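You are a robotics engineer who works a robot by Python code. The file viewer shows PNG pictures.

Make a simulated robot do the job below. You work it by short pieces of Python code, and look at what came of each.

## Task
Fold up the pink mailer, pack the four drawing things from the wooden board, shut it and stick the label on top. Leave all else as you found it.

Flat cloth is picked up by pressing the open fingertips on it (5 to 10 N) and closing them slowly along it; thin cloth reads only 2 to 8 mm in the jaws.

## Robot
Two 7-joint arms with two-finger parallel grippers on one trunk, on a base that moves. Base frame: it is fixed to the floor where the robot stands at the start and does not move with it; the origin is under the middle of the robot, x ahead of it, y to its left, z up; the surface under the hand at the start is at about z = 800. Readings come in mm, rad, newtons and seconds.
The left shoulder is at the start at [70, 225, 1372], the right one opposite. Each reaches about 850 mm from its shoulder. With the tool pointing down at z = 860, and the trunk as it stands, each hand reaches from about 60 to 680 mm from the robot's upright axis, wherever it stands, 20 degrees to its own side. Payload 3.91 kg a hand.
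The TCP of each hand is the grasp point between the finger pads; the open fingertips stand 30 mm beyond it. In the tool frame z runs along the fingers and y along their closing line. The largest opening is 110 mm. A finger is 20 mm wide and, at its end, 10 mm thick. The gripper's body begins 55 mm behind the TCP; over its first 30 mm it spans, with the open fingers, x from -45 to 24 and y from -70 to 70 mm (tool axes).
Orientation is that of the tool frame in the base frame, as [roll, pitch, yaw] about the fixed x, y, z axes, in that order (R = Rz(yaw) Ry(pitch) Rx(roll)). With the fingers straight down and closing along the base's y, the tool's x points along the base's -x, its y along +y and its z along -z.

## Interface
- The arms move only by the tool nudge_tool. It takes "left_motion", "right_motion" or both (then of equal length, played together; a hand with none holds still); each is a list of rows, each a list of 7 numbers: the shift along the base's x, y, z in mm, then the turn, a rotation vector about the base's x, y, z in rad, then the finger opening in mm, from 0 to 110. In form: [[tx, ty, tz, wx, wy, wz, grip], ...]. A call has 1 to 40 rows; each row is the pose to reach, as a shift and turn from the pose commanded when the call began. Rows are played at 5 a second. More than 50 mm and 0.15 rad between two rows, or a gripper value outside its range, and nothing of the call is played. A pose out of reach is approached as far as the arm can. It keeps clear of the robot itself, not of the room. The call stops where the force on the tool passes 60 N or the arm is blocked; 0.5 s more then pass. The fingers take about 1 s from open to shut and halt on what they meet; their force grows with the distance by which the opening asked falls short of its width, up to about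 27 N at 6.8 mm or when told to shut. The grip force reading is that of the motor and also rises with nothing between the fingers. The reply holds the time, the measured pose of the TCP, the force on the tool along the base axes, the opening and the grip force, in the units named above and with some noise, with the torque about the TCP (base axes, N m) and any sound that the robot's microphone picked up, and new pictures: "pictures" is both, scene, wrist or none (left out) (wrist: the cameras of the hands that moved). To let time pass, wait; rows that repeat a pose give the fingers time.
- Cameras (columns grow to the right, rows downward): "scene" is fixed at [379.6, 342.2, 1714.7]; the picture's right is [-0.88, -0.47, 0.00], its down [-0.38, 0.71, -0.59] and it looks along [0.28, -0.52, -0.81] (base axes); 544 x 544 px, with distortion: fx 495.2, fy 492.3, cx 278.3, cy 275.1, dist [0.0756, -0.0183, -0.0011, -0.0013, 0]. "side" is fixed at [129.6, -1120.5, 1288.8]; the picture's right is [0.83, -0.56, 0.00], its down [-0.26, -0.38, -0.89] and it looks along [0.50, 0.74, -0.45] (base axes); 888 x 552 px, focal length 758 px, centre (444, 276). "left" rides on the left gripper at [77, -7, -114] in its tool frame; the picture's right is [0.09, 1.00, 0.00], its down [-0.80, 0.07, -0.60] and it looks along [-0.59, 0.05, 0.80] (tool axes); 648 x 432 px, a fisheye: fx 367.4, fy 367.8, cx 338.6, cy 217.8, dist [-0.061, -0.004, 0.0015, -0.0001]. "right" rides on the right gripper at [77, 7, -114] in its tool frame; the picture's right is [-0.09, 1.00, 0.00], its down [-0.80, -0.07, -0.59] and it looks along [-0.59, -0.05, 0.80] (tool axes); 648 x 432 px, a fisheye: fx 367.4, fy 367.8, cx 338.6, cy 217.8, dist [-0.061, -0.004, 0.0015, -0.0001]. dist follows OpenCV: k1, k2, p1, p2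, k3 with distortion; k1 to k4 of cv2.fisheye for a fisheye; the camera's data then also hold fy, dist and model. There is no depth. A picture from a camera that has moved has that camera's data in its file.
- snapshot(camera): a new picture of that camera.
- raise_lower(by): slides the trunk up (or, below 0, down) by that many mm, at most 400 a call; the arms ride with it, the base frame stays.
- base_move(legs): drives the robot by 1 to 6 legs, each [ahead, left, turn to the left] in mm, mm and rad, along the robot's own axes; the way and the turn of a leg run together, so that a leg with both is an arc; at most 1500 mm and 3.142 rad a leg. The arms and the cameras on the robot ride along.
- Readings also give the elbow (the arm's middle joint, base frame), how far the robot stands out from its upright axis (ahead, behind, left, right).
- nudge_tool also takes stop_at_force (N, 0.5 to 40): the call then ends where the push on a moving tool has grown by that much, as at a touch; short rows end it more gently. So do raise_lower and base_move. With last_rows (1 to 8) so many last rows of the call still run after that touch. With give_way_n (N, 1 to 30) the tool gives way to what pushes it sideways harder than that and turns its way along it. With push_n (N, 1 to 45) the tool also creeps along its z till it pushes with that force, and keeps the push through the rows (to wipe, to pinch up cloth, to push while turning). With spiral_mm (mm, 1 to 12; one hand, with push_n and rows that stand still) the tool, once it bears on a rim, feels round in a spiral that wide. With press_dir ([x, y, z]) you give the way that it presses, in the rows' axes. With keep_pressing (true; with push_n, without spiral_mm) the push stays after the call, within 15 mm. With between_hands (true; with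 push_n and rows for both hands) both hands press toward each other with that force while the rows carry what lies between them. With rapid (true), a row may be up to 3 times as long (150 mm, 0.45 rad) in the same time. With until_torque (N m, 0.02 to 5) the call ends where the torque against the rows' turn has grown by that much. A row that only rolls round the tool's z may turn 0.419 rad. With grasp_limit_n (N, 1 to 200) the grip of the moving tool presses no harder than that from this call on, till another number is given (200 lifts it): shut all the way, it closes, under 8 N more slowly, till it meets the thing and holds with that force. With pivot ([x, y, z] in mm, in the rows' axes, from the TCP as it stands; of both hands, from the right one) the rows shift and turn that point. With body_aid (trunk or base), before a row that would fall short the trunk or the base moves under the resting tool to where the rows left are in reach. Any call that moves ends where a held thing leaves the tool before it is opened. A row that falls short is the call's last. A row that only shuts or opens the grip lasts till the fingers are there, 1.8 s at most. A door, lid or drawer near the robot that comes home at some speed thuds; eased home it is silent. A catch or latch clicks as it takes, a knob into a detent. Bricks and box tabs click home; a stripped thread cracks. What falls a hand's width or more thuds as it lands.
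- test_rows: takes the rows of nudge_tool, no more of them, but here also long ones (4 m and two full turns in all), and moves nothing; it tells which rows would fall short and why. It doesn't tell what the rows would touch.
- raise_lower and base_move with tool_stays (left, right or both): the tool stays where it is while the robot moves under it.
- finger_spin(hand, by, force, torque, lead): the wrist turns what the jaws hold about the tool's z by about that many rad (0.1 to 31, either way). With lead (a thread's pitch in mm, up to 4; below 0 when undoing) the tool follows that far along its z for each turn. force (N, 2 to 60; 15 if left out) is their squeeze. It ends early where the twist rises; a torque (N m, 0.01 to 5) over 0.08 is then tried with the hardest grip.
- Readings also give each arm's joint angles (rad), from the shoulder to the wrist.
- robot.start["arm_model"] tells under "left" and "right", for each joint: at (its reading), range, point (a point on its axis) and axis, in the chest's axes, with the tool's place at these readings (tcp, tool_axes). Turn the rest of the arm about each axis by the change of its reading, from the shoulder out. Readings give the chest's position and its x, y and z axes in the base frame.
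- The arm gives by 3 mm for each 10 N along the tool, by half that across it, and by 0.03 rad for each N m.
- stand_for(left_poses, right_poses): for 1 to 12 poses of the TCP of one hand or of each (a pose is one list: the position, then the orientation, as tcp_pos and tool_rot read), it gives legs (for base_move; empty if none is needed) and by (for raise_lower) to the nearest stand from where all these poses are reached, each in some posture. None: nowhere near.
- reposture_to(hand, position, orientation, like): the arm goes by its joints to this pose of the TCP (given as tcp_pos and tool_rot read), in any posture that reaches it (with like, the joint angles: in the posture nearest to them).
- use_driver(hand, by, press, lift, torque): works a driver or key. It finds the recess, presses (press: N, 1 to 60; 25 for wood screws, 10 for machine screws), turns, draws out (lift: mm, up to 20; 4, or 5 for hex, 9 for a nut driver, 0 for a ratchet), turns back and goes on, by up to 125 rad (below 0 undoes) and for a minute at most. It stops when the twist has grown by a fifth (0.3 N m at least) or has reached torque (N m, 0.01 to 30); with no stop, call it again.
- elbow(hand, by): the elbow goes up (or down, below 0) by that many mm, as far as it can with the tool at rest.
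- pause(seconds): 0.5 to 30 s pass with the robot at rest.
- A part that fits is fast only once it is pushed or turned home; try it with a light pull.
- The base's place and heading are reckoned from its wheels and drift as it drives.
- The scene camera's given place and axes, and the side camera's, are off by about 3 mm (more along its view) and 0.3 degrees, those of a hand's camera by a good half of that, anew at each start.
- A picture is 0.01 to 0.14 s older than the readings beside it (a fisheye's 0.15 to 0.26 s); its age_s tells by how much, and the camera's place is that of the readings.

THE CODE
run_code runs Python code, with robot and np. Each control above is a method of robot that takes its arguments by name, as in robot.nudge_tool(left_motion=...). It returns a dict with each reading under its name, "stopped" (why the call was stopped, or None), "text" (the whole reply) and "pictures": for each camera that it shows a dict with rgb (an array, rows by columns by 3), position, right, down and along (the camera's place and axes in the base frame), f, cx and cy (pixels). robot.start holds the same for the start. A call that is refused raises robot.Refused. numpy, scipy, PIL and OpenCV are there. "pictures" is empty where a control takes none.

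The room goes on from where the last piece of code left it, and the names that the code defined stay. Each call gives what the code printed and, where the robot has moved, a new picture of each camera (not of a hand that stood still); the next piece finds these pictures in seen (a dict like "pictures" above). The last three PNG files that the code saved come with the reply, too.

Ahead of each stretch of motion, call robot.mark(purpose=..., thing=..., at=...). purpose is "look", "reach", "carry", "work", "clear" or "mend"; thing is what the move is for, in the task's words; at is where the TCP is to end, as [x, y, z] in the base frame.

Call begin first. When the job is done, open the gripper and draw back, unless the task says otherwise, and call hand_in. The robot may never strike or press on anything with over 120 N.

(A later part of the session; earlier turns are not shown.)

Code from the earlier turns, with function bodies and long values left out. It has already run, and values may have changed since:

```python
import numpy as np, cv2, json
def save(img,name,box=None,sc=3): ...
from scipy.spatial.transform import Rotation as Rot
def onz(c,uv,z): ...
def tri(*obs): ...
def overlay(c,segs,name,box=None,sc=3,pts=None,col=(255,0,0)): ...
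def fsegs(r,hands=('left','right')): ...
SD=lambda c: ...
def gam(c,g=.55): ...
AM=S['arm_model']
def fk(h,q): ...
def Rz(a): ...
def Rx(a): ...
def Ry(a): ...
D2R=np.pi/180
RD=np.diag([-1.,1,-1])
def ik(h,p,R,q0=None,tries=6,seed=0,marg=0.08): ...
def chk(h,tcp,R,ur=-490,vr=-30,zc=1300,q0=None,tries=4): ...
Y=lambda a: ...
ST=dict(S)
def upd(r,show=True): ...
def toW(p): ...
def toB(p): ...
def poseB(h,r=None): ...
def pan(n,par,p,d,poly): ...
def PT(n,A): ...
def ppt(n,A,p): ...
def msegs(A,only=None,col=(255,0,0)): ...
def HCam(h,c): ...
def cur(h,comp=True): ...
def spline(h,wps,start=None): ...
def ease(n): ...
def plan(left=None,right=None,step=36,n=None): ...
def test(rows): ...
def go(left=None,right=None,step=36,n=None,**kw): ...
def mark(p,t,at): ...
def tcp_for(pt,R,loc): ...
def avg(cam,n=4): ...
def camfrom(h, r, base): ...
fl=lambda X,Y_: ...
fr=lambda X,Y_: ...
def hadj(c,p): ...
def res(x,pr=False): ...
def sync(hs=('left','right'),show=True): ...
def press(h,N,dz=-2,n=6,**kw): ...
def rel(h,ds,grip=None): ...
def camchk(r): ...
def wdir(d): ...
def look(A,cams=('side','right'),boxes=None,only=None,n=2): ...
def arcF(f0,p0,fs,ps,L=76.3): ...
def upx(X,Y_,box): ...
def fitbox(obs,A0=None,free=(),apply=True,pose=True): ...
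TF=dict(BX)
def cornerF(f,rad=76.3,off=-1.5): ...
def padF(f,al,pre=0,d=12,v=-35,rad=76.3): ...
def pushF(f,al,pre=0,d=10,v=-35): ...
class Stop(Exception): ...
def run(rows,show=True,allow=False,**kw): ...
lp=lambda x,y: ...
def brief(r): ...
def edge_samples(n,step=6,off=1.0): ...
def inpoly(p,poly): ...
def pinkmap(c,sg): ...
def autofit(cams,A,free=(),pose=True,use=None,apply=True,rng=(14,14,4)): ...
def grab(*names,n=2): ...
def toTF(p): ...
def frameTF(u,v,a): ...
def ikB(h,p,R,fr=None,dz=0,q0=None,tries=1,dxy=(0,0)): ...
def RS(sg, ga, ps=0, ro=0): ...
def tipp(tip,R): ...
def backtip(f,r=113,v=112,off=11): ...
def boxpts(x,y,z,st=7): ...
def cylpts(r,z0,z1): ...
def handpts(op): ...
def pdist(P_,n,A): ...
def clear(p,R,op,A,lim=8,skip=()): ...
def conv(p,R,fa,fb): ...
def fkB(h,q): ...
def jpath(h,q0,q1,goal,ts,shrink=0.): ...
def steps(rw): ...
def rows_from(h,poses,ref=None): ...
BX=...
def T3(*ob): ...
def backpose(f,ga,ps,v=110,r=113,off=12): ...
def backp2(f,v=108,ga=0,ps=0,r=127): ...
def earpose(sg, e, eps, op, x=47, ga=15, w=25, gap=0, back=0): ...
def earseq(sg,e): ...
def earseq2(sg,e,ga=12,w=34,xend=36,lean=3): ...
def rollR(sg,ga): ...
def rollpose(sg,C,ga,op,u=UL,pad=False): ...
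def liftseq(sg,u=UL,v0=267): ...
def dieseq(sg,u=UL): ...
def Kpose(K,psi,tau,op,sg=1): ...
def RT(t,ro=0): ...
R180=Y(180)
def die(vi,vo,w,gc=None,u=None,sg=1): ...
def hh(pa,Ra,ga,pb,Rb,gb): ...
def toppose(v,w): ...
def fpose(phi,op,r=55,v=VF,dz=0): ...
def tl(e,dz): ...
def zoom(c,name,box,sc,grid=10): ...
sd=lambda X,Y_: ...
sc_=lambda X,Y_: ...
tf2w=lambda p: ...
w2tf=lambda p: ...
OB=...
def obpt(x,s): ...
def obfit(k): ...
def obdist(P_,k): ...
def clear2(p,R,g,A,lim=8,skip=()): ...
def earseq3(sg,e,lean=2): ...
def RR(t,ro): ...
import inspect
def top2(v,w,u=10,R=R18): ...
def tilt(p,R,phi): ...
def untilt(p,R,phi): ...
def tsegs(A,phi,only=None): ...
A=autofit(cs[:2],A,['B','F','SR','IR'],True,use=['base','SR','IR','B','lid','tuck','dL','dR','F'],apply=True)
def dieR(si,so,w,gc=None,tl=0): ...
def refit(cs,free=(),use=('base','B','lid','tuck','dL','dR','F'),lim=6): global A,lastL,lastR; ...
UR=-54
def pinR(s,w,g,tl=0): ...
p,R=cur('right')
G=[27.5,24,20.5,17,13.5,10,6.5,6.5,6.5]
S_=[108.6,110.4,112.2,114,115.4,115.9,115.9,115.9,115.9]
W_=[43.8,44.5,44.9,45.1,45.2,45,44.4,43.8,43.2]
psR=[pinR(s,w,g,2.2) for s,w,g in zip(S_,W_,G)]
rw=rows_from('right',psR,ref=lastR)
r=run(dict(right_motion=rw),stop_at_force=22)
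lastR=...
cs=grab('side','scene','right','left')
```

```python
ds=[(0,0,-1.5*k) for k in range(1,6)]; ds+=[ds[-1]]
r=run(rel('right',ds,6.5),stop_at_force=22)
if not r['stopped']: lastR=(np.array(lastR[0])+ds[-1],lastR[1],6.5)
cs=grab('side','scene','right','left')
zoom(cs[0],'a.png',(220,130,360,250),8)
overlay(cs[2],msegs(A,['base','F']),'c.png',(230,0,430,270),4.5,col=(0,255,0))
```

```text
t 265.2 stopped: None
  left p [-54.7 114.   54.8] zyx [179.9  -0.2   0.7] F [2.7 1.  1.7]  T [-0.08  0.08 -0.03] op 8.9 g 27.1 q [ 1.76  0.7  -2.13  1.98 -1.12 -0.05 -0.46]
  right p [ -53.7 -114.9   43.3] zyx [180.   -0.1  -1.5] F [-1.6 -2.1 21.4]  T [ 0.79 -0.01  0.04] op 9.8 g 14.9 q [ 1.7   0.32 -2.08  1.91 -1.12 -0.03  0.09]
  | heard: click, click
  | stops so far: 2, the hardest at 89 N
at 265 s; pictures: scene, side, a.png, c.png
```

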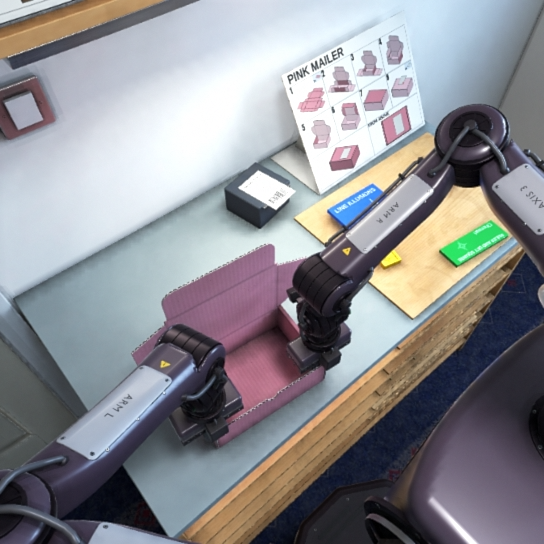

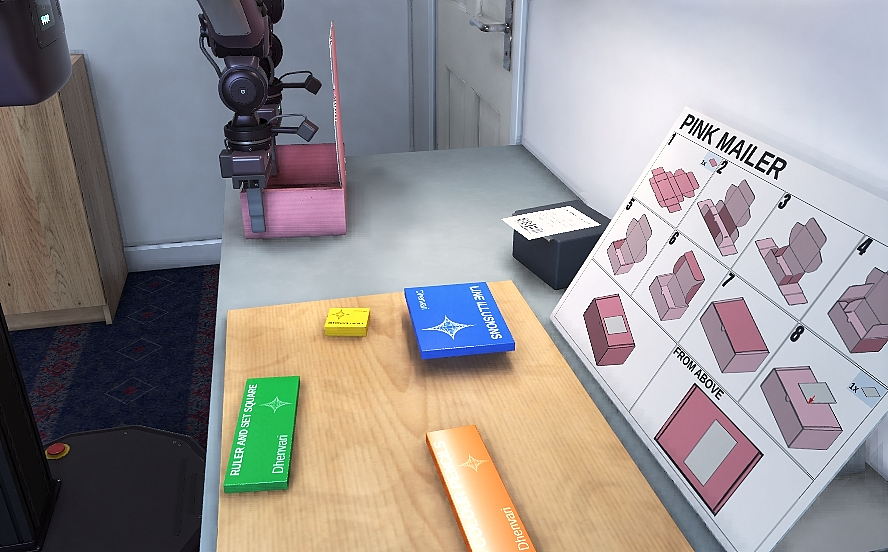

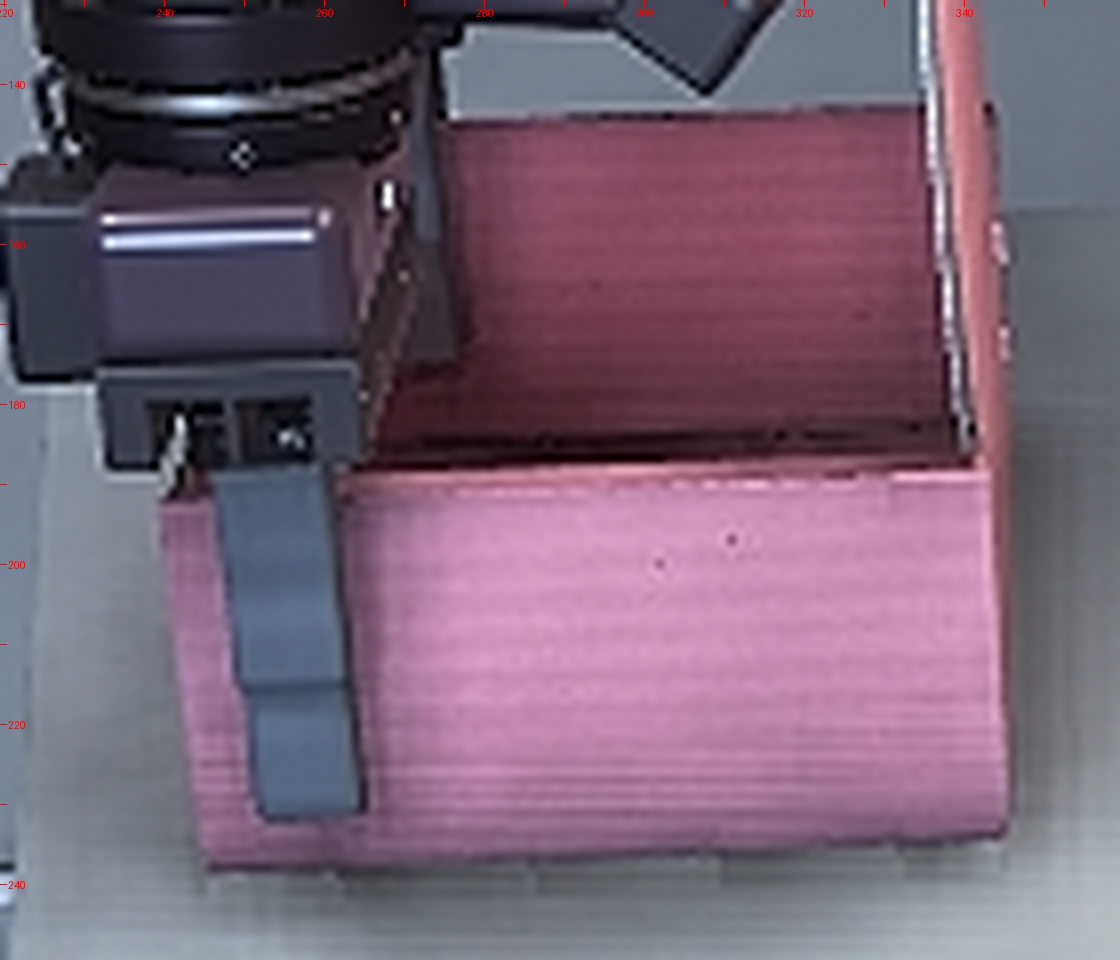

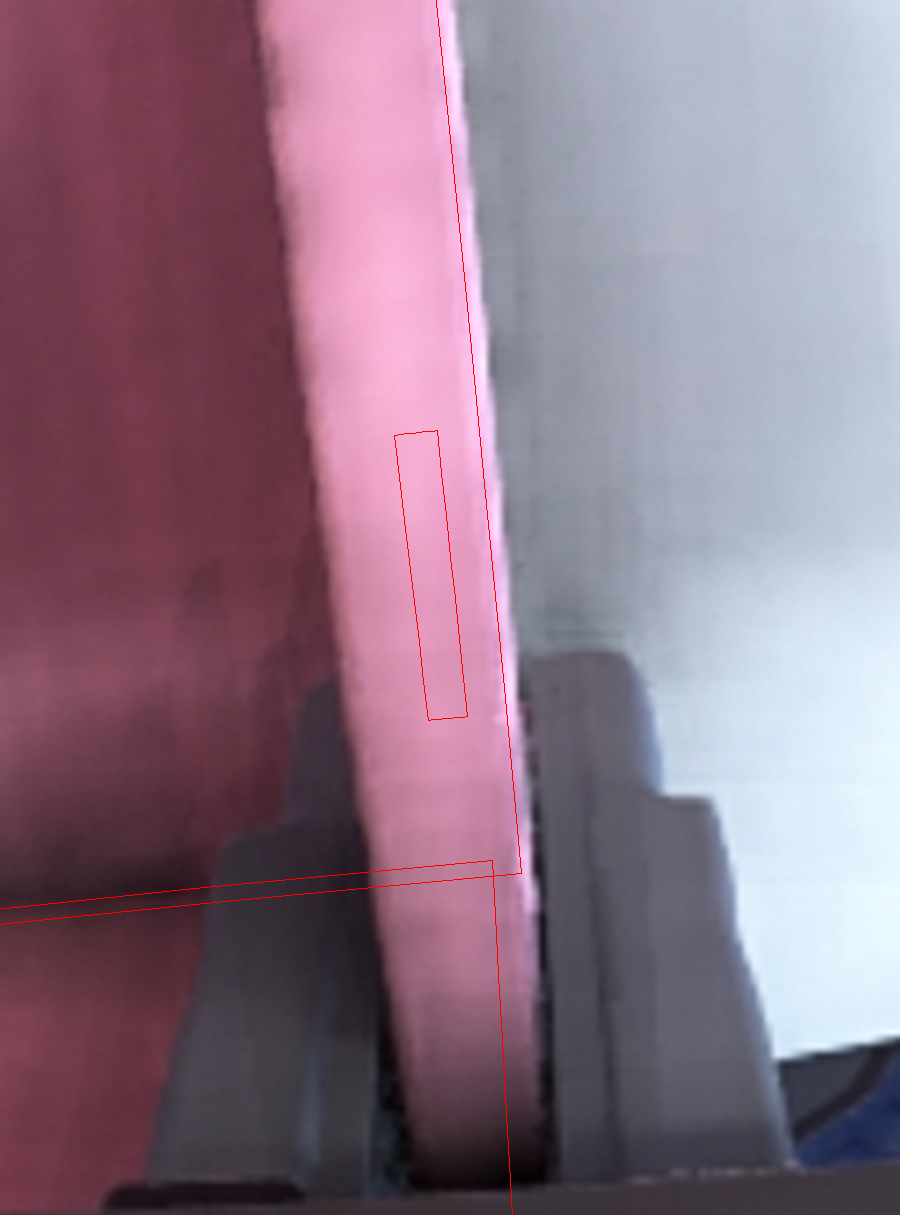

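```python
A.update(SR=90,TR=72,IR=108,B=90.4,F=90)
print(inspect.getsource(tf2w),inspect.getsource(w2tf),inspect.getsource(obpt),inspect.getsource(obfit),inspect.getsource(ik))
print({k:(np.round(v['x'],1),[kk for kk in v]) for k,v in OB.items()})
print(np.degrees(BX['th']-TF['th']),toTF([0,0,0]))
tg={'box':(toTF([0,0,32]),90+np.degrees(BX['th']-TF['th'])),'boxhi':(toTF([0,-60,135]),90+np.degrees(BX['th']-TF['th']))}
for k,o in OB.items():
    x=o['x']; tg[k]=(np.array([x[0],x[1],x[5]-x[6]+32]),90+x[2] if abs(x[2])>1 else 90+np.degrees(x[2]))
for dv in (0,-80,-130,-180):
  for dz in (0,-80):
    print('dv',dv,'dz',dz)
    for k,(p,ya) in tg.items():
        e,q,P_=ikB('right',p,Y(ya),fr=TF,dz=dz,dxy=(0,dv),q0=[1.5,.6,-2,1.7,-1.1,0,1.2]); print('   ',k,round(e,1),q.round(2))
```

```text
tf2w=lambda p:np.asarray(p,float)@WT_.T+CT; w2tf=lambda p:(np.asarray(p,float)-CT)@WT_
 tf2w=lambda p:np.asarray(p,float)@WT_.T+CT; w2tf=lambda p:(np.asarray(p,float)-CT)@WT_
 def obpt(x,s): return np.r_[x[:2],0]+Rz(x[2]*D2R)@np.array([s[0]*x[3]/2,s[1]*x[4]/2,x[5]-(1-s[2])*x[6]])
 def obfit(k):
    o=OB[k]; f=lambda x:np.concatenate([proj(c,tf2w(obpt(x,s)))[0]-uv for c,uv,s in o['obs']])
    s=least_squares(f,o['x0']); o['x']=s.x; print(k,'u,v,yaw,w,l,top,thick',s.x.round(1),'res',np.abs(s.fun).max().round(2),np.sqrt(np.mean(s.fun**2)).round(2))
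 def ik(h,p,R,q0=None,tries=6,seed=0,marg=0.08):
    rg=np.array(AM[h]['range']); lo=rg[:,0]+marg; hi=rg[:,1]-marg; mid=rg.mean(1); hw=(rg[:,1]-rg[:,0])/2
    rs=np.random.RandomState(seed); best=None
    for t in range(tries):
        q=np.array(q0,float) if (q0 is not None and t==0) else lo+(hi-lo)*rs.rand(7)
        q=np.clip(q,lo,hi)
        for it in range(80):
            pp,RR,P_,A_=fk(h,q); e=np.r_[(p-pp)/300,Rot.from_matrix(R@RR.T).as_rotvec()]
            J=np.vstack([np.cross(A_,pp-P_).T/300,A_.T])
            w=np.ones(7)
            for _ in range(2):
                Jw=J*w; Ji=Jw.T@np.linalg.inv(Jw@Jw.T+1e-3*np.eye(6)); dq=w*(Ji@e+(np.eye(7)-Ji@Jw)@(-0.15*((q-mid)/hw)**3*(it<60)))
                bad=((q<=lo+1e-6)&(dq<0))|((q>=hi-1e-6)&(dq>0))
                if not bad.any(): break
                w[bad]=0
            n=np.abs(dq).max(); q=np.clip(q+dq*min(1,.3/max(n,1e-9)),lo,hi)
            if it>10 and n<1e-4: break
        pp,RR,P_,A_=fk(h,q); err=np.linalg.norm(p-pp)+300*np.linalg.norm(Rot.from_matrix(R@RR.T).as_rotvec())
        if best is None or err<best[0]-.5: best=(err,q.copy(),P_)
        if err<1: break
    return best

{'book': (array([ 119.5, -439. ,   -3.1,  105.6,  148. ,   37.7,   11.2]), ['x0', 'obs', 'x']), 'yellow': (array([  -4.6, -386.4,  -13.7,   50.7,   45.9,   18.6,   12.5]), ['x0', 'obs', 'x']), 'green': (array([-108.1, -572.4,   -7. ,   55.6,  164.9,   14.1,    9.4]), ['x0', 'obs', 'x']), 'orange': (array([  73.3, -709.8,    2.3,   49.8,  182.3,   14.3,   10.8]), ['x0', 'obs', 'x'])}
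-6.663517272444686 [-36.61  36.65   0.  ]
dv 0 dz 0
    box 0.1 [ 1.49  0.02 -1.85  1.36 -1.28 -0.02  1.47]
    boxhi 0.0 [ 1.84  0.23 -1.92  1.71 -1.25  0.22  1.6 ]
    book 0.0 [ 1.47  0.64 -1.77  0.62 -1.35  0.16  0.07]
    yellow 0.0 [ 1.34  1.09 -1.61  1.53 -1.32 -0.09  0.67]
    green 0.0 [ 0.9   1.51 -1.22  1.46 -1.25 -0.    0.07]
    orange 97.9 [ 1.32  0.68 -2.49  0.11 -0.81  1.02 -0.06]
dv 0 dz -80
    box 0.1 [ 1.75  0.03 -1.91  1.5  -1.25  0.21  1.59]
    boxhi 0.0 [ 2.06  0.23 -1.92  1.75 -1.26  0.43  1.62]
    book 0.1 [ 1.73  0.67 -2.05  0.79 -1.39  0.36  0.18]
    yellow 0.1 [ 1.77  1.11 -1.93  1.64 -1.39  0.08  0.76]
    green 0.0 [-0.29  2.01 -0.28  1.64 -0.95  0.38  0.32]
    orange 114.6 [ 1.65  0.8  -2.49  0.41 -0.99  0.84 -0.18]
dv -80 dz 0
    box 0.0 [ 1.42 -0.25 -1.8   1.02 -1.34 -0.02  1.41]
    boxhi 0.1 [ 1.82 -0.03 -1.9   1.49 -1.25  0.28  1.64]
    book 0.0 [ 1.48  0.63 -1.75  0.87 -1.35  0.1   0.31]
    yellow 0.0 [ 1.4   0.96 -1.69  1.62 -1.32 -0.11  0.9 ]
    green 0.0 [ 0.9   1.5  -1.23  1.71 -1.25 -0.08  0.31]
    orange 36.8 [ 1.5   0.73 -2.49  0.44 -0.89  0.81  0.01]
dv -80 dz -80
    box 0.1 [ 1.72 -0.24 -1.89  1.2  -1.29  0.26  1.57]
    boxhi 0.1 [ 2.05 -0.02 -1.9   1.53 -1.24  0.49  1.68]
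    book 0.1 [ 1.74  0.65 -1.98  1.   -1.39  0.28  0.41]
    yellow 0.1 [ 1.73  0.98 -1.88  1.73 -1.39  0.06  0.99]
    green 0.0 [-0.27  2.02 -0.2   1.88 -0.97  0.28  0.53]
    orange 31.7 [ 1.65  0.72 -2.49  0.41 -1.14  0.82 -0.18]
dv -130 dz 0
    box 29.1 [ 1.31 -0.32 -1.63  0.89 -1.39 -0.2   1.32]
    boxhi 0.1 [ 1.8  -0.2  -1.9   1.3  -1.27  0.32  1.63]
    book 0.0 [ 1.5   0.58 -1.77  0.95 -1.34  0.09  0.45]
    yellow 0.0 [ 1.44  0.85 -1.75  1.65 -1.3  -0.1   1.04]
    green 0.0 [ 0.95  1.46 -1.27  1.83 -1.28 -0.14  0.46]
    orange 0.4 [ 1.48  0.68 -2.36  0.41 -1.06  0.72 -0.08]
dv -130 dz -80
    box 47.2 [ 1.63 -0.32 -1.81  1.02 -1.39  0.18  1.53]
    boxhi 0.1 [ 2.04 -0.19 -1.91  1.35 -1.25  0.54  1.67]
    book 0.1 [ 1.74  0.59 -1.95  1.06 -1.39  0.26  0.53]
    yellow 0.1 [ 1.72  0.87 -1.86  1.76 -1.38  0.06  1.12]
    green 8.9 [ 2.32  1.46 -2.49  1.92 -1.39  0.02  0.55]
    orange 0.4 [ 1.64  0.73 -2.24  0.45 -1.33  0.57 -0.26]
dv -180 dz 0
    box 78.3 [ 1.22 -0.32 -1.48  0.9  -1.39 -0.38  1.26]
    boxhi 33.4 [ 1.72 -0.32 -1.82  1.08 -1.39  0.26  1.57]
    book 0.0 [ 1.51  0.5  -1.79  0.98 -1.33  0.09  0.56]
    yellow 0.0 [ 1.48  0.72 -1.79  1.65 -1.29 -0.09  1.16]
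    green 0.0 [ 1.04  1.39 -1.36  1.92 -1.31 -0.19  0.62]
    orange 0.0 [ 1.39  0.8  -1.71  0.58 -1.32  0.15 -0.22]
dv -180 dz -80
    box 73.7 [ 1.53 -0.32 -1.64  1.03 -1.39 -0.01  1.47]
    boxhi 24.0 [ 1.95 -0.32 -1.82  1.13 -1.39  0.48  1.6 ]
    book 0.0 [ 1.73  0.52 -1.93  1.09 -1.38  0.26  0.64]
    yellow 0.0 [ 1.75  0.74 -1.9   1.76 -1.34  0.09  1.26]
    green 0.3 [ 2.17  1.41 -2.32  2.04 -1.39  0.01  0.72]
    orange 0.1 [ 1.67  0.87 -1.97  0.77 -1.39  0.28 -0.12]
at 265 s; pictures: none, as the robot has not moved
```

```python
cs=grab('side','scene',n=6)
zoom(cs[0],'a.png',(490,185,630,300),9)
zoom(cs[1],'b.png',(215,150,310,240),12,grid=5)
save(cs[0]['rgb'],'c.png',(570,100,888,520),3.4)
```

```text
at 265 s; pictures: a.png, b.png, c.png
```

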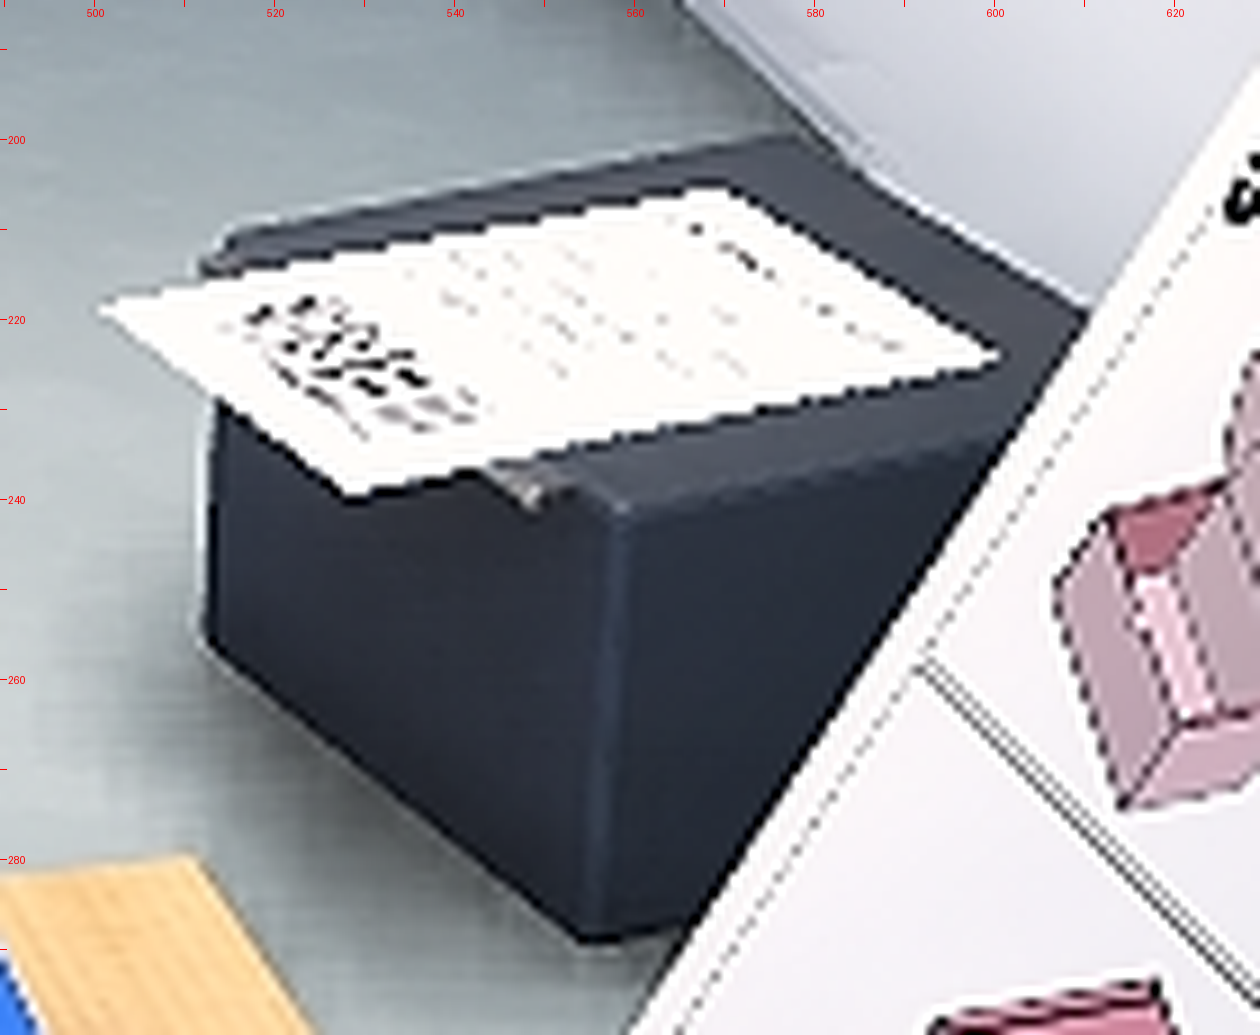

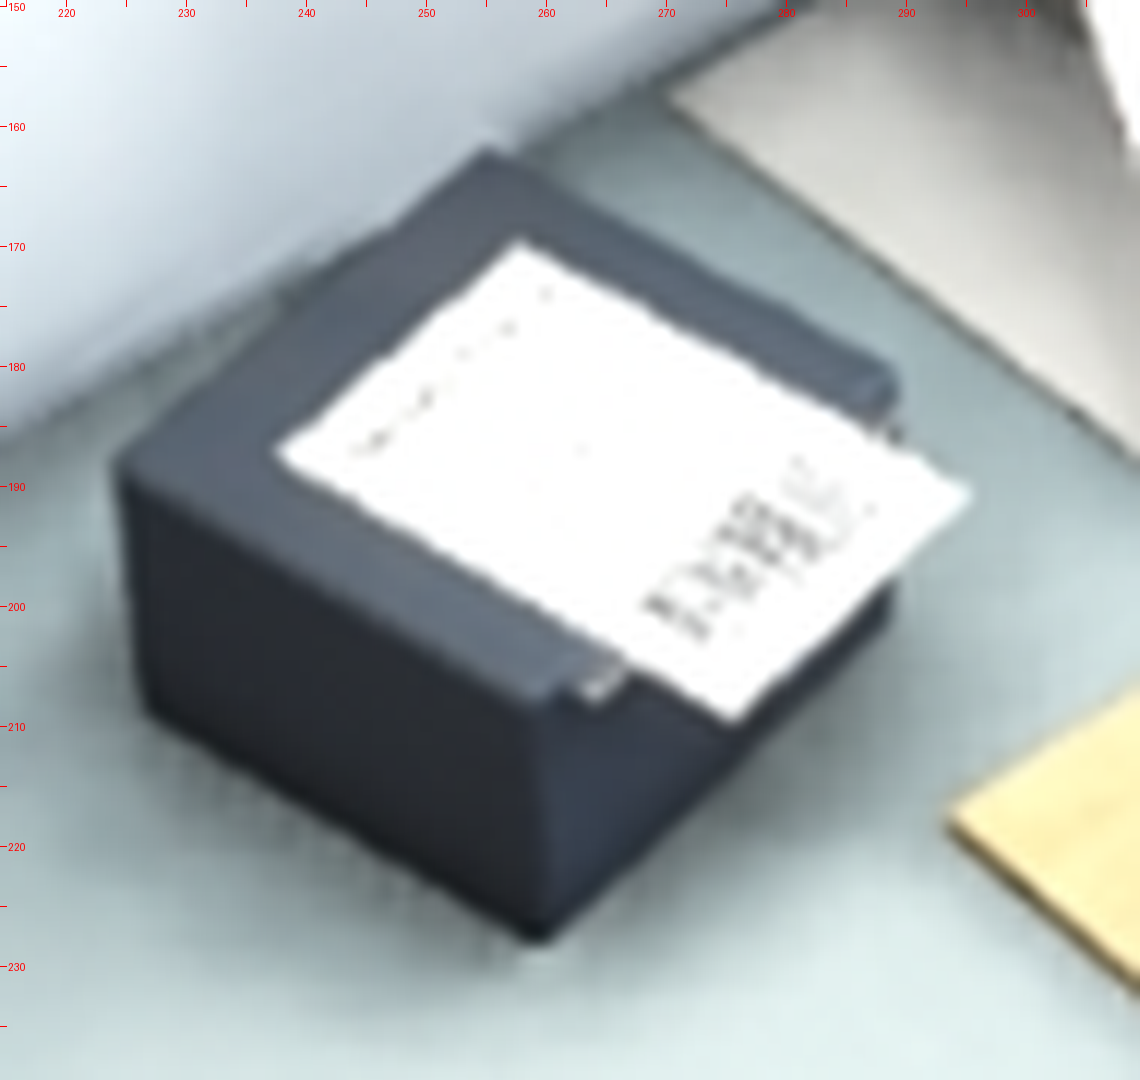

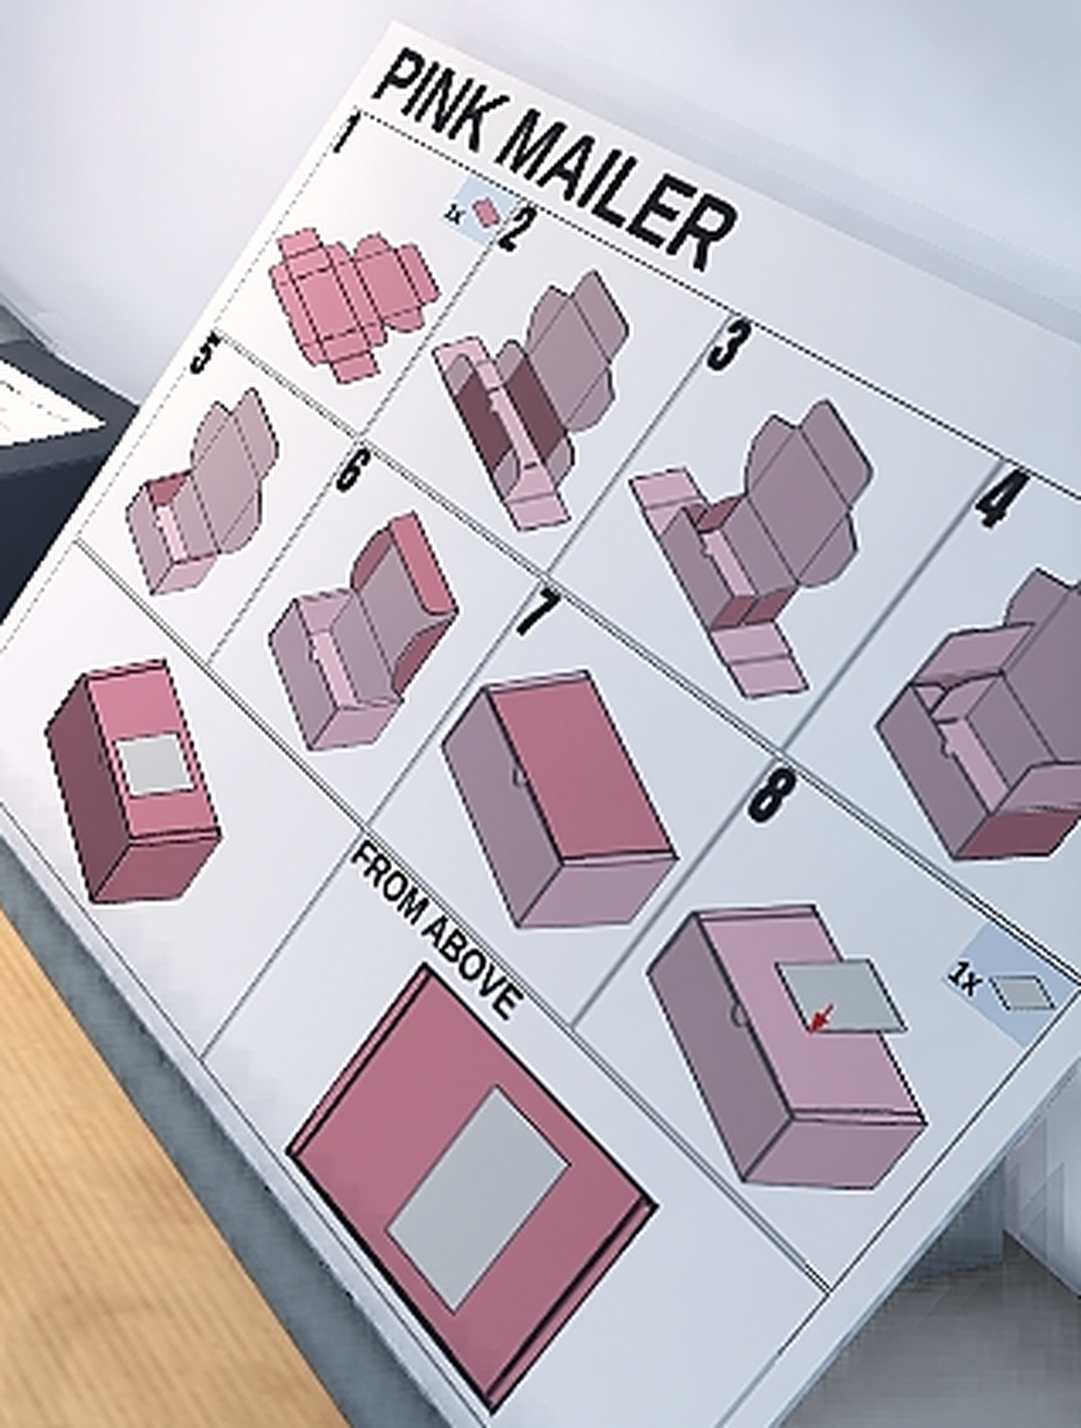

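```python
import cv2
def TT(a,b): X,e=tri((cs[0],a),(cs[1],b)); return w2tf(X),e[0]
LB={k:TT(a,b) for k,a,b in [('nl',(500.3,218.8),(275.3,209.8)),('nr',(528,239.5),(295.3,190.5)),('fr',(600.3,224),(257.8,169.3)),('fl',(569,205.2),(237.5,187))]}
for k,v in LB.items(): print(k,v)
for k,a,b in [('nl',(514.5,211),(259.3,208)),('nr',(558,241),(289,180.5)),('fl',(577,199.3),(224,188)),('nlb',(512.3,256),(259.3,228.3)),('barL',(512,214),(264,207.5)),('barR',(549,240),(289.3,185.7))]: print('disp',k,TT(a,b))
P4=np.array([LB[k][0] for k in('nl','nr','fr','fl')]); print(np.linalg.norm(P4-np.roll(P4,-1,0),axis=1),P4.mean(0)); d=P4[2]+P4[3]-P4[0]-P4[1]; print(np.degrees(np.arctan2(d[1],d[0])))
Hm=cv2.getPerspectiveTransform(np.float32([(424,965),(657,1208),(494,1411),(287,1153)]),np.float32([(78.3,120),(78.3,-120),(-78.3,-120),(-78.3,120)]))
print(cv2.perspectiveTransform(np.float32([[(497,1085),(570,1164),(455,1312),(387,1230)]]),Hm))
```

```text
nl (array([ 229.99, -251.52,   71.21]), 0.4799611867626423)
nr (array([ 245.82, -327.71,   71.68]), 0.18241877237942616)
fr (array([ 358.67, -304.63,   73.67]), 0.11879806346624497)
fl (array([ 342.31, -229.01,   73.54]), 0.1478246750305098)
disp nl (array([ 258.74, -227.26,   70.73]), 0.565515085086863)
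disp nr (array([ 282.95, -339.78,   70.58]), 0.5967804648057776)
disp fl (array([ 364.13, -204.39,   70.75]), 0.9024967073470036)
disp nlb (array([ 259.83, -225.88,   -1.71]), 0.25542629654733395)
disp barL (array([ 252.41, -236.45,   70.65]), 0.10076864493167174)
disp barR (array([ 272.61, -330.87,   68.19]), 1.966159596257217)
[ 77.82 115.2   77.36 114.58] [ 294.2  -278.22   72.52]
11.444577318146672
[[[ 59.12  18.5 ]
  [ 58.65 -57.04]
  [-57.56 -57.36]
  [-57.92  18.63]]]
at 265 s; pictures: none, as the robot has not moved
```

```python
def RH(yaw,pit=0,cam=1):
    # tool pointing along +u (turned by yaw), pitched down; closing vertical; cam=1: camera on the right, -1: on the left
    return Rz(yaw*D2R)@Ry(-(90-pit)*D2R)@Y(90*cam)
print(RH(0).round(2), np.array(AM['right']['range']).round(2))
def chk(h,p,R,dv,dz=0,q0=None,tr=4,du=0):
    e,q,P_=ikB(h,p,R,fr=TF,dz=dz,dxy=(du,dv),q0=q0 if q0 is not None else [1.2,.8,-1.9,1.6,0,.3,0],tries=tr); return e,q,P_
for dv in (-130,-170):
  for ps_ in (0,15,30):
    for cam in (1,-1):
        R=RH(11.4+ps_,3,cam); e,q,P_=chk('right',tipp((256,-286,72),R),R,dv); print('pick',dv,ps_,cam,round(e,1),q.round(2),P_[3].round(0))
        for uB in (-37,30,70):
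            R=RH(ps_,5,cam); e,q,P_=chk('right',tipp((uB-38,37+dv-19,90),R),R,dv,q0=q); print('     place',uB,round(e,1),q.round(2),'elbow',P_[3].round(0),'wrist',P_[4].round(0))
```

```text
[[-0. -0.  1.]
 [-1.  0.  0.]
 [-0. -1. -0.]] [[-1.15  2.97]
 [-0.4   2.57]
 [-2.57  2.57]
 [ 0.03  2.51]
 [-1.47  1.47]
 [-2.01  2.01]
 [-3.    3.  ]]
pick -130 0 1 0.0 [ 0.59  0.5  -1.07  1.22  0.5  -0.13 -0.72] [-256. -496.  191.]
     place -37 0.0 [-0.35  0.04 -1.09  1.85  1.05  0.13 -1.77] elbow [-509. -364.  126.] wrist [-371. -114.  127.]
     place 30 0.1 [-0.16  0.01 -1.03  1.74  1.03 -0.02 -1.71] elbow [-453. -357.  114.] wrist [-306. -112.  116.]
     place 70 0.1 [-0.04  0.01 -1.01  1.66  1.02 -0.1  -1.64] elbow [-416. -354.  112.] wrist [-266. -111.  110.]
pick -130 0 -1 0.0 [ 0.29  0.14 -0.29  1.25  0.04  0.02  1.78] [-313. -405.  132.]
     place -37 0.0 [-0.41  0.01 -1.03  1.86  0.97  0.17  1.33] elbow [-526. -355.  133.] wrist [-371. -115.  130.]
     place 30 0.0 [-0.23 -0.03 -0.96  1.76  0.94  0.03  1.39] elbow [-473. -344.  118.] wrist [-306. -113.  120.]
     place 70 0.0 [-0.12 -0.05 -0.92  1.68  0.92 -0.03  1.43] elbow [-439. -339.  114.] wrist [-266. -112.  115.]
pick -130 15 1 0.0 [ 0.64  0.59 -1.07  1.16  0.28  0.15 -0.62] [-251. -521.  211.]
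     place -37 0.0 [-0.24  0.33 -1.13  1.99  0.9  -0.04 -1.64] elbow [-476. -450.  129.] wrist [-363. -188.  115.]
     place 30 0.0 [-0.07  0.31 -1.08  1.89  0.84 -0.16 -1.53] elbow [-425. -443.  121.] wrist [-296. -188.  106.]
     place 70 0.0 [ 0.05  0.29 -1.06  1.81  0.8  -0.22 -1.44] elbow [-392. -440.  121.] wrist [-255. -190.  101.]
pick -130 15 -1 0.0 [ 0.36  0.21 -0.17  1.15 -0.37  0.13  1.78] [-294. -429.  144.]
     place -37 0.0 [-0.34  0.28 -1.03  2.    0.79  0.01  1.45] elbow [-504. -436.  132.] wrist [-363. -188.  118.]
     place 30 0.0 [-0.18  0.24 -0.95  1.9   0.72 -0.11  1.54] elbow [-456. -424.  119.] wrist [-296. -188.  110.]
     place 70 0.0 [-0.09  0.2  -0.9   1.83  0.66 -0.15  1.59] elbow [-429. -415.  115.] wrist [-256. -188.  106.]
pick -130 30 1 0.0 [ 0.76  0.59 -1.13  0.97  0.11  0.5  -0.58] [-230. -521.  231.]
     place -37 0.0 [-0.09  0.61 -1.17  2.08  0.7  -0.11 -1.4 ] elbow [-430. -525.  155.] wrist [-333. -260.  110.]
     place 30 0.0 [ 0.05  0.56 -1.09  1.96  0.57 -0.18 -1.27] elbow [-392. -514.  150.] wrist [-265. -262.  105.]
     place 70 0.0 [ 0.14  0.53 -1.06  1.88  0.5  -0.2  -1.19] elbow [-367. -507.  149.] wrist [-224. -264.  104.]
pick -130 30 -1 0.0 [ 0.56  0.33 -0.26  0.87 -0.67  0.35  1.78] [-246. -461.  181.]
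     place -37 0.0 [-0.31  0.49 -0.91  2.09  0.48 -0.05  1.63] elbow [-487. -498.  150.] wrist [-334. -259.  114.]
     place 30 0.0 [-0.15  0.44 -0.84  1.98  0.37 -0.13  1.74] elbow [-443. -483.  135.] wrist [-266. -260.  108.]
     place 70 0.0 [-0.09  0.37 -0.76  1.89  0.26 -0.14  1.77] elbow [-425. -464.  127.] wrist [-226. -261.  107.]
pick -170 0 1 0.0 [ 0.6   0.41 -1.09  1.18  0.53 -0.16 -0.76] [-248. -512.  185.]
     place -37 0.0 [-0.35  0.04 -1.09  1.85  1.05  0.13 -1.77] elbow [-509. -404.  126.] wrist [-371. -154.  127.]
     place 30 0.1 [-0.16  0.01 -1.03  1.74  1.03 -0.02 -1.71] elbow [-453. -397.  114.] wrist [-306. -152.  116.]
     place 70 0.1 [-0.04  0.01 -1.01  1.66  1.02 -0.1  -1.64] elbow [-416. -394.  112.] wrist [-266. -151.  110.]
pick -170 0 -1 0.0 [ 0.31  0.1  -0.38  1.23  0.13  0.    1.78] [-305. -431.  133.]
     place -37 0.0 [-0.41  0.01 -1.03  1.86  0.97  0.17  1.33] elbow [-526. -395.  133.] wrist [-371. -155.  130.]
     place 30 0.0 [-0.23 -0.03 -0.96  1.76  0.94  0.03  1.39] elbow [-473. -384.  118.] wrist [-306. -153.  120.]
     place 70 0.0 [-0.12 -0.05 -0.92  1.68  0.92 -0.03  1.43] elbow [-439. -379.  114.] wrist [-266. -152.  115.]
pick -170 15 1 0.0 [ 0.65  0.52 -1.09  1.15  0.3   0.1  -0.66] [-244. -541.  203.]
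     place -37 0.0 [-0.24  0.33 -1.13  1.99  0.9  -0.04 -1.64] elbow [-475. -490.  129.] wrist [-363. -228.  115.]
     place 30 0.0 [-0.07  0.31 -1.08  1.89  0.84 -0.16 -1.53] elbow [-425. -483.  121.] wrist [-296. -228.  106.]
     place 70 0.0 [ 0.05  0.29 -1.06  1.81  0.8  -0.22 -1.44] elbow [-392. -480.  121.] wrist [-255. -230.  101.]
pick -170 15 -1 0.0 [ 0.36  0.17 -0.25  1.16 -0.29  0.1   1.78] [-291. -455.  142.]
     place -37 0.0 [-0.34  0.28 -1.03  2.    0.79  0.01  1.45] elbow [-503. -477.  132.] wrist [-363. -228.  118.]
     place 30 0.0 [-0.18  0.24 -0.95  1.9   0.72 -0.11  1.54] elbow [-456. -464.  119.] wrist [-296. -228.  110.]
     place 70 0.0 [-0.09  0.2  -0.9   1.83  0.66 -0.15  1.59] elbow [-429. -455.  115.] wrist [-256. -228.  106.]
pick -170 30 1 0.0 [ 0.76  0.54 -1.13  0.99  0.11  0.43 -0.61] [-225. -546.  224.]
     place -37 0.0 [-0.09  0.61 -1.17  2.08  0.7  -0.11 -1.4 ] elbow [-430. -565.  155.] wrist [-333. -300.  110.]
     place 30 0.0 [ 0.05  0.56 -1.09  1.96  0.57 -0.18 -1.27] elbow [-392. -554.  149.] wrist [-265. -302.  105.]
     place 70 0.0 [ 0.14  0.53 -1.06  1.88  0.5  -0.2  -1.19] elbow [-367. -547.  149.] wrist [-224. -304.  104.]
pick -170 30 -1 0.0 [ 0.55  0.27 -0.28  0.91 -0.61  0.3   1.78] [-247. -482.  174.]
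     place -37 0.0 [-0.31  0.5  -0.92  2.09  0.48 -0.05  1.63] elbow [-486. -539.  150.] wrist [-334. -299.  114.]
     place 30 0.0 [-0.15  0.44 -0.84  1.98  0.37 -0.13  1.74] elbow [-442. -524.  135.] wrist [-266. -300.  108.]
     place 70 0.0 [-0.09  0.37 -0.76  1.89  0.26 -0.14  1.77] elbow [-425. -504.  127.] wrist [-226. -301.  107.]
at 265 s; pictures: none, as the robot has not moved
```

```python
print('card corner',TT((551,318),(319,192)),'card top left',TT((685,106),(281,72)))
dv=-165; cB=np.array([35,37+dv])
for nm,p,R in [('box lo',(*cB,32),Y(90)),('box hi',(cB[0],cB[1]-40,135),Y(90)),('orange',(73,-710,35),Y(92)),('orange hi',(73,-700,80),Y(92)),('green',(-108,-572,35),Y(83)),('book',(119,-439,56),Y(87)),('yellow',(-5,-386,38),Y(76)),
    ('flapR0',(cB[0]+120,cB[1]-197,160),RT(75)),('flapR1',(cB[0]+77,cB[1]-100,160),RT(80))]:
    e,q,P_=chk('right',np.array(p,float),R,dv,q0=[1.5,.6,-2,1.7,-1.1,0,1.2],tr=1); print(nm,round(e,1),q.round(2))
for nm,p,R in [('wall',(cB[0]-55,cB[1]+115,55),Y(180)),('flapL0 up',(cB[0]+120,cB[1]+197,160),RS(1,15)),('flapL1 up',(cB[0]+77,cB[1]+100,160),RS(1,10)),('flapL0 dn',(cB[0]+120,cB[1]+197,160),RS(1,15,0,180))]+[('tuck%d'%ro,(cB[0]+u_,cB[1]+60,w_),RS(1,10,0,ro)) for u_,w_,ro in[(90,275,0),(90,275,90),(90,275,-90),(-60,110,0),(-60,110,90),(-60,110,-90),(-60,110,180)]]:
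    e,q,P_=chk('left',np.array(p,float),R,dv,q0=ST['left_joint angles'],tr=3); print(nm,round(e,1),q.round(2),(R@[1,0,0]).round(1))
```

```text
card corner (array([ 251.29, -417.74,    2.74]), 1.877746440400827) card top left (array([ 398.44, -413.26,  265.54]), 2.5664955337512376)
box lo 0.0 [ 1.44 -0.08 -1.8   0.97 -1.32  0.02  1.07]
box hi 0.1 [ 1.79  0.07 -1.94  1.3  -1.28  0.31  1.24]
orange 0.0 [ 1.41  0.75 -1.82  0.49 -1.29  0.26 -0.25]
orange hi 0.1 [ 1.5   0.84 -1.76  0.66 -1.39  0.17 -0.2 ]
green 0.0 [ 1.01  1.41 -1.33  1.89 -1.29 -0.18  0.57]
book 0.0 [ 1.5   0.52 -1.78  0.97 -1.33  0.09  0.52]
yellow 0.0 [ 1.47  0.76 -1.78  1.65 -1.29 -0.1   1.13]
flapR0 0.0 [ 1.33  0.61 -1.63  0.82 -0.63  1.22  0.68]
flapR1 0.0 [ 1.1   0.63 -1.29  1.14 -0.67  0.91  0.69]
wall 0.0 [ 1.56  0.67 -1.86  1.73 -1.28 -0.05 -0.52] [ 1. -0.  0.]
flapL0 up 0.0 [ 1.29  0.65 -1.89  0.6   0.42  1.53 -1.62] [-0.  -0.3  1. ]
flapL1 up 0.0 [ 1.34  0.8  -1.86  1.13  0.12  1.19 -1.9 ] [-0.  -0.2  1. ]
flapL0 dn 0.0 [ 1.37  0.65 -1.86  0.64 -0.27  1.51  0.93] [ 0.   0.3 -1. ]
tuck0 0.0 [ 1.49  0.83 -1.68  1.28 -0.21  1.09 -1.92] [-0.  -0.2  1. ]
tuck90 0.0 [ 1.72  0.69 -2.32  1.19  0.79  1.02 -2.78] [-1.  0.  0.]
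tuck-90 0.0 [ 1.34  0.79 -1.36  1.22 -0.68  1.04 -0.69] [ 1. -0.  0.]
tuck0 0.0 [ 1.03  1.07 -1.61  1.66 -0.21  0.88 -2.31] [-0.  -0.2  1. ]
tuck90 0.0 [ 0.66  1.   -1.04  1.62 -0.67  0.82  2.14] [-1.  0.  0.]
tuck-90 0.0 [ 0.77  1.03 -1.21  1.63 -0.52  0.85 -0.92] [ 1. -0.  0.]
tuck180 0.0 [ 0.69  1.01 -1.09  1.62 -0.62  0.83  0.59] [ 0.   0.2 -1. ]
at 265 s; pictures: none, as the robot has not moved
```

```python
dth=TF['th']-BX['th']; c0=np.r_[BX['c'],BX['z']]; shift=Rz(TF['th'])@np.array([72.,0,0])
rows={}
ts=np.r_[0,0,ease(6)]; lift=[2,6,9,10,10,10,10,10]
for h,g,un in(('left',0,.3),('right',6.5,6.2)):
    p=np.array(ST[h+'_tcp_pos']); rw=[]
    for i,(t_,l_) in enumerate(zip(ts,lift)):
        d=c0+Rz(dth*t_)@(p-c0)+shift*t_-p; rw.append([float(d[0]),float(d[1]),float(l_+un*min(1,(i+1)/1.5)),0,0,float(dth*t_),g])
    rows[h+'_motion']=rw
print(robot.test_rows(**rows)['text'])
pe=np.array(ST['right_tcp_pos'])+rows['right_motion'][-1][:3]+Rz(TF['th'])@[0,-165,0]
robot.mark(purpose='carry',thing='pink mailer, next to the wooden board',at=[float(v) for v in pe])
r=run(rows)
BX['c']=BX['c']+shift[:2]; BX['th']+=dth
brief(r)
```

```text
every row is in reach
t 267.4 stopped: None
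  left p [  5.  114.8  63. ] zyx [-173.3   -0.1    0.4] F [-1.2  0.7  0. ]  T [-0.28  0.01 -0.03] op 8.9 g 27.0 q [ 1.74  0.61 -2.08  1.77 -1.15  0.05 -0.44]
  right p [  31.  -112.5   51.9] zyx [-173.5   -0.    -1.6] F [ 0.2 -0.9  1.4]  T [ 0.62  0.08 -0.06] op 9.6 g 14.5 q [ 1.74  0.29 -2.11  1.64 -1.1   0.12 -0.22]
  | stops so far: 2, the hardest at 89 N
t 267.4 stopped: None
  left p [-53.8 113.4  63. ] zyx [180.   -0.2   0.4] F [-1.1  0.9  0. ]  T [-0.27  0.04 -0.03] op 8.9 g 27.0 q [ 1.74  0.61 -2.08  1.77 -1.15  0.05 -0.44]
  right p [ -54.3 -115.4   51.9] zyx [179.8   0.2  -1.6] F [ 0.  -0.9  1.4]  T [ 0.63  0.01 -0.06] op 9.6 g 14.5 q [ 1.74  0.29 -2.11  1.64 -1.1   0.12 -0.22]
  | stops so far: 2, the hardest at 89 N
at 267 s; pictures: scene, right, left, side
```

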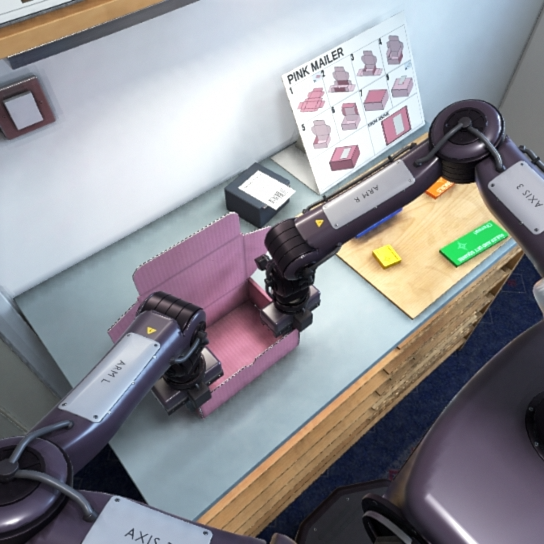

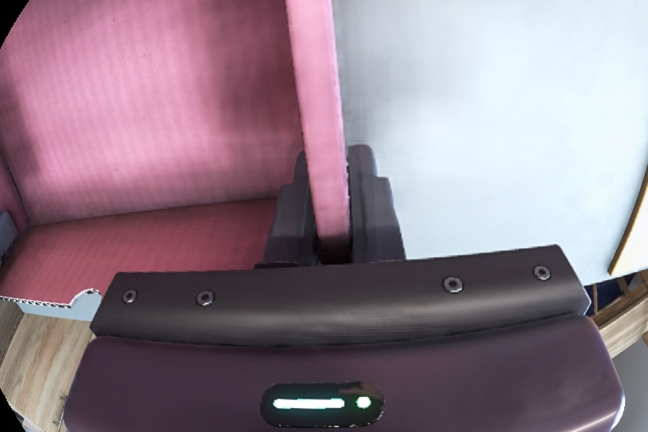

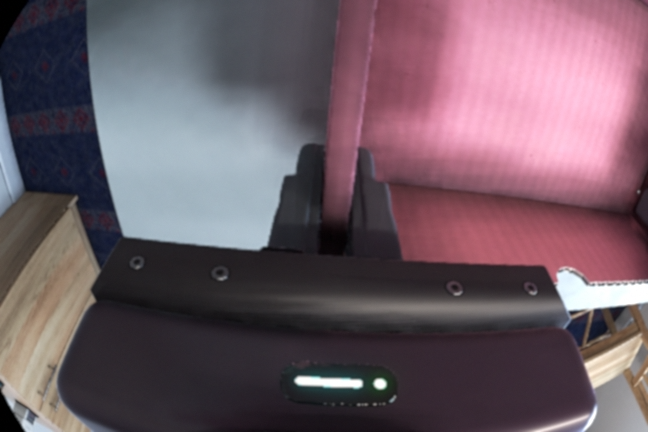

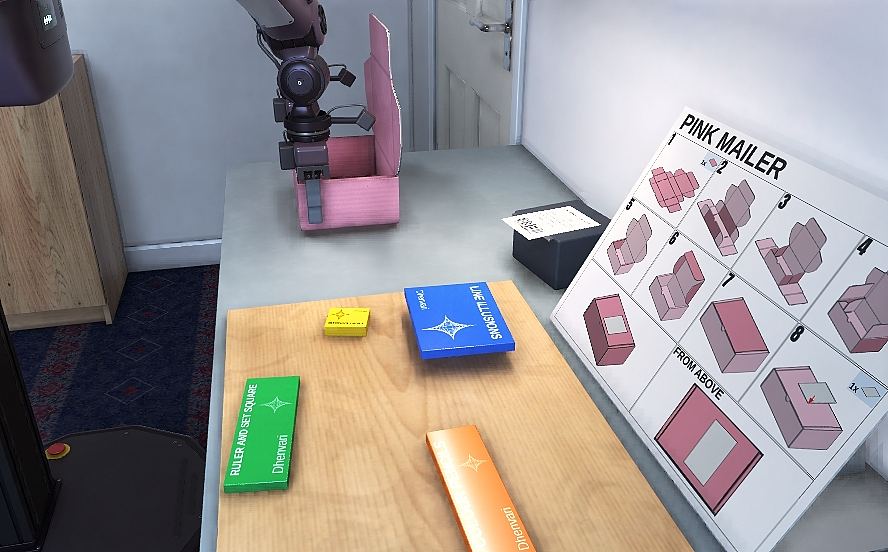

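```python
cs_before=grab('side','scene',n=3); ST_before=dict(ST)
pb0=(np.array(ST['left_tcp_pos'])+ST['right_tcp_pos'])/2; db0=np.array(ST['left_tcp_pos'])-ST['right_tcp_pos']
r=robot.base_move(legs=[[0,-165,0]]); upd(r,False)
pb1=(np.array(ST['left_tcp_pos'])+ST['right_tcp_pos'])/2; db1=np.array(ST['left_tcp_pos'])-ST['right_tcp_pos']
da=np.arctan2(db1[1],db1[0])-np.arctan2(db0[1],db0[0]); print(np.degrees(da),r['text'])
BX['c']=(pb1+Rz(da)@(np.r_[BX['c'],0]-pb0))[:2]; BX['th']+=da
brief(r); print(toTF([0,0,0]))
cs=grab('side','scene',n=3)
def lifted(A,dz): return [(a+[0,0,dz],b+[0,0,dz],c) for a,b,c in msegs(A)]
overlay(cs[0],lifted(A,8.5)+fsegs(ST),'a.png',(240,0,460,300),4,col=(0,255,0))
overlay(cs[1],lifted(A,8.5)+fsegs(ST),'b.png',(140,150,400,400),4.5,col=(0,255,0))
```

```text
0.27087654477564643 time: 269.4
left_tcp_pos: [610.0, -40.1, 864.8]
left_tool_rot: [-3.135, -0.003, -0.376]
left_contact_force: [0.7, 0.9, -0.1]
left_ft_torque: [-0.2, 0.15, 0.01]
left_opening: 8.9
left_grasp_force: 26.9
left_joint angles: [1.744, 0.613, -2.079, 1.768, -1.148, 0.052, -0.445]
left_elbow: [558.5, 216.7, 1250.0]
right_tcp_pos: [527.1, -252.8, 853.8]
right_tool_rot: [3.118, 0.003, -0.378]
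right_contact_force: [0.0, -0.8, 0.4]
right_ft_torque: [0.62, -0.22, -0.02]
right_opening: 9.5
right_grasp_force: 14.5
right_joint angles: [1.74, 0.286, -2.107, 1.642, -1.098, 0.122, -0.223]
right_elbow: [345.2, -424.5, 1254.4]
trunk travel left (down, up): [-709.0, 231.0]
robot x, y, heading: [112.8, -19.7, -0.371]
stands out: [571.0, 265.0, 460.0, 367.0]
chest position: [121.8, -23.2, 1215.2]
chest axes: [[0.932, -0.3625, -0.0047], [0.3625, 0.932, 0.0004], [0.0043, -0.0021, 1.0]]
stops so far: 2, the hardest at 89 N
t 269.4 stopped: None
  left p [-53.8 113.2  62.8] zyx [179.6  -0.2   0.4] F [ 0.3  1.1 -0.1]  T [-0.24  0.07  0.01] op 8.9 g 26.9 q [ 1.74  0.61 -2.08  1.77 -1.15  0.05 -0.44]
  right p [ -54.3 -115.1   51.8] zyx [179.5   0.2  -1.4] F [ 0.3 -0.7  0.4]  T [ 0.66  0.02 -0.02] op 9.5 g 14.5 q [ 1.74  0.29 -2.11  1.64 -1.1   0.12 -0.22]
  | stops so far: 2, the hardest at 89 N
[  36.57 -128.44    0.  ]
at 269 s; pictures: scene, right, left, side, a.png, b.png
```

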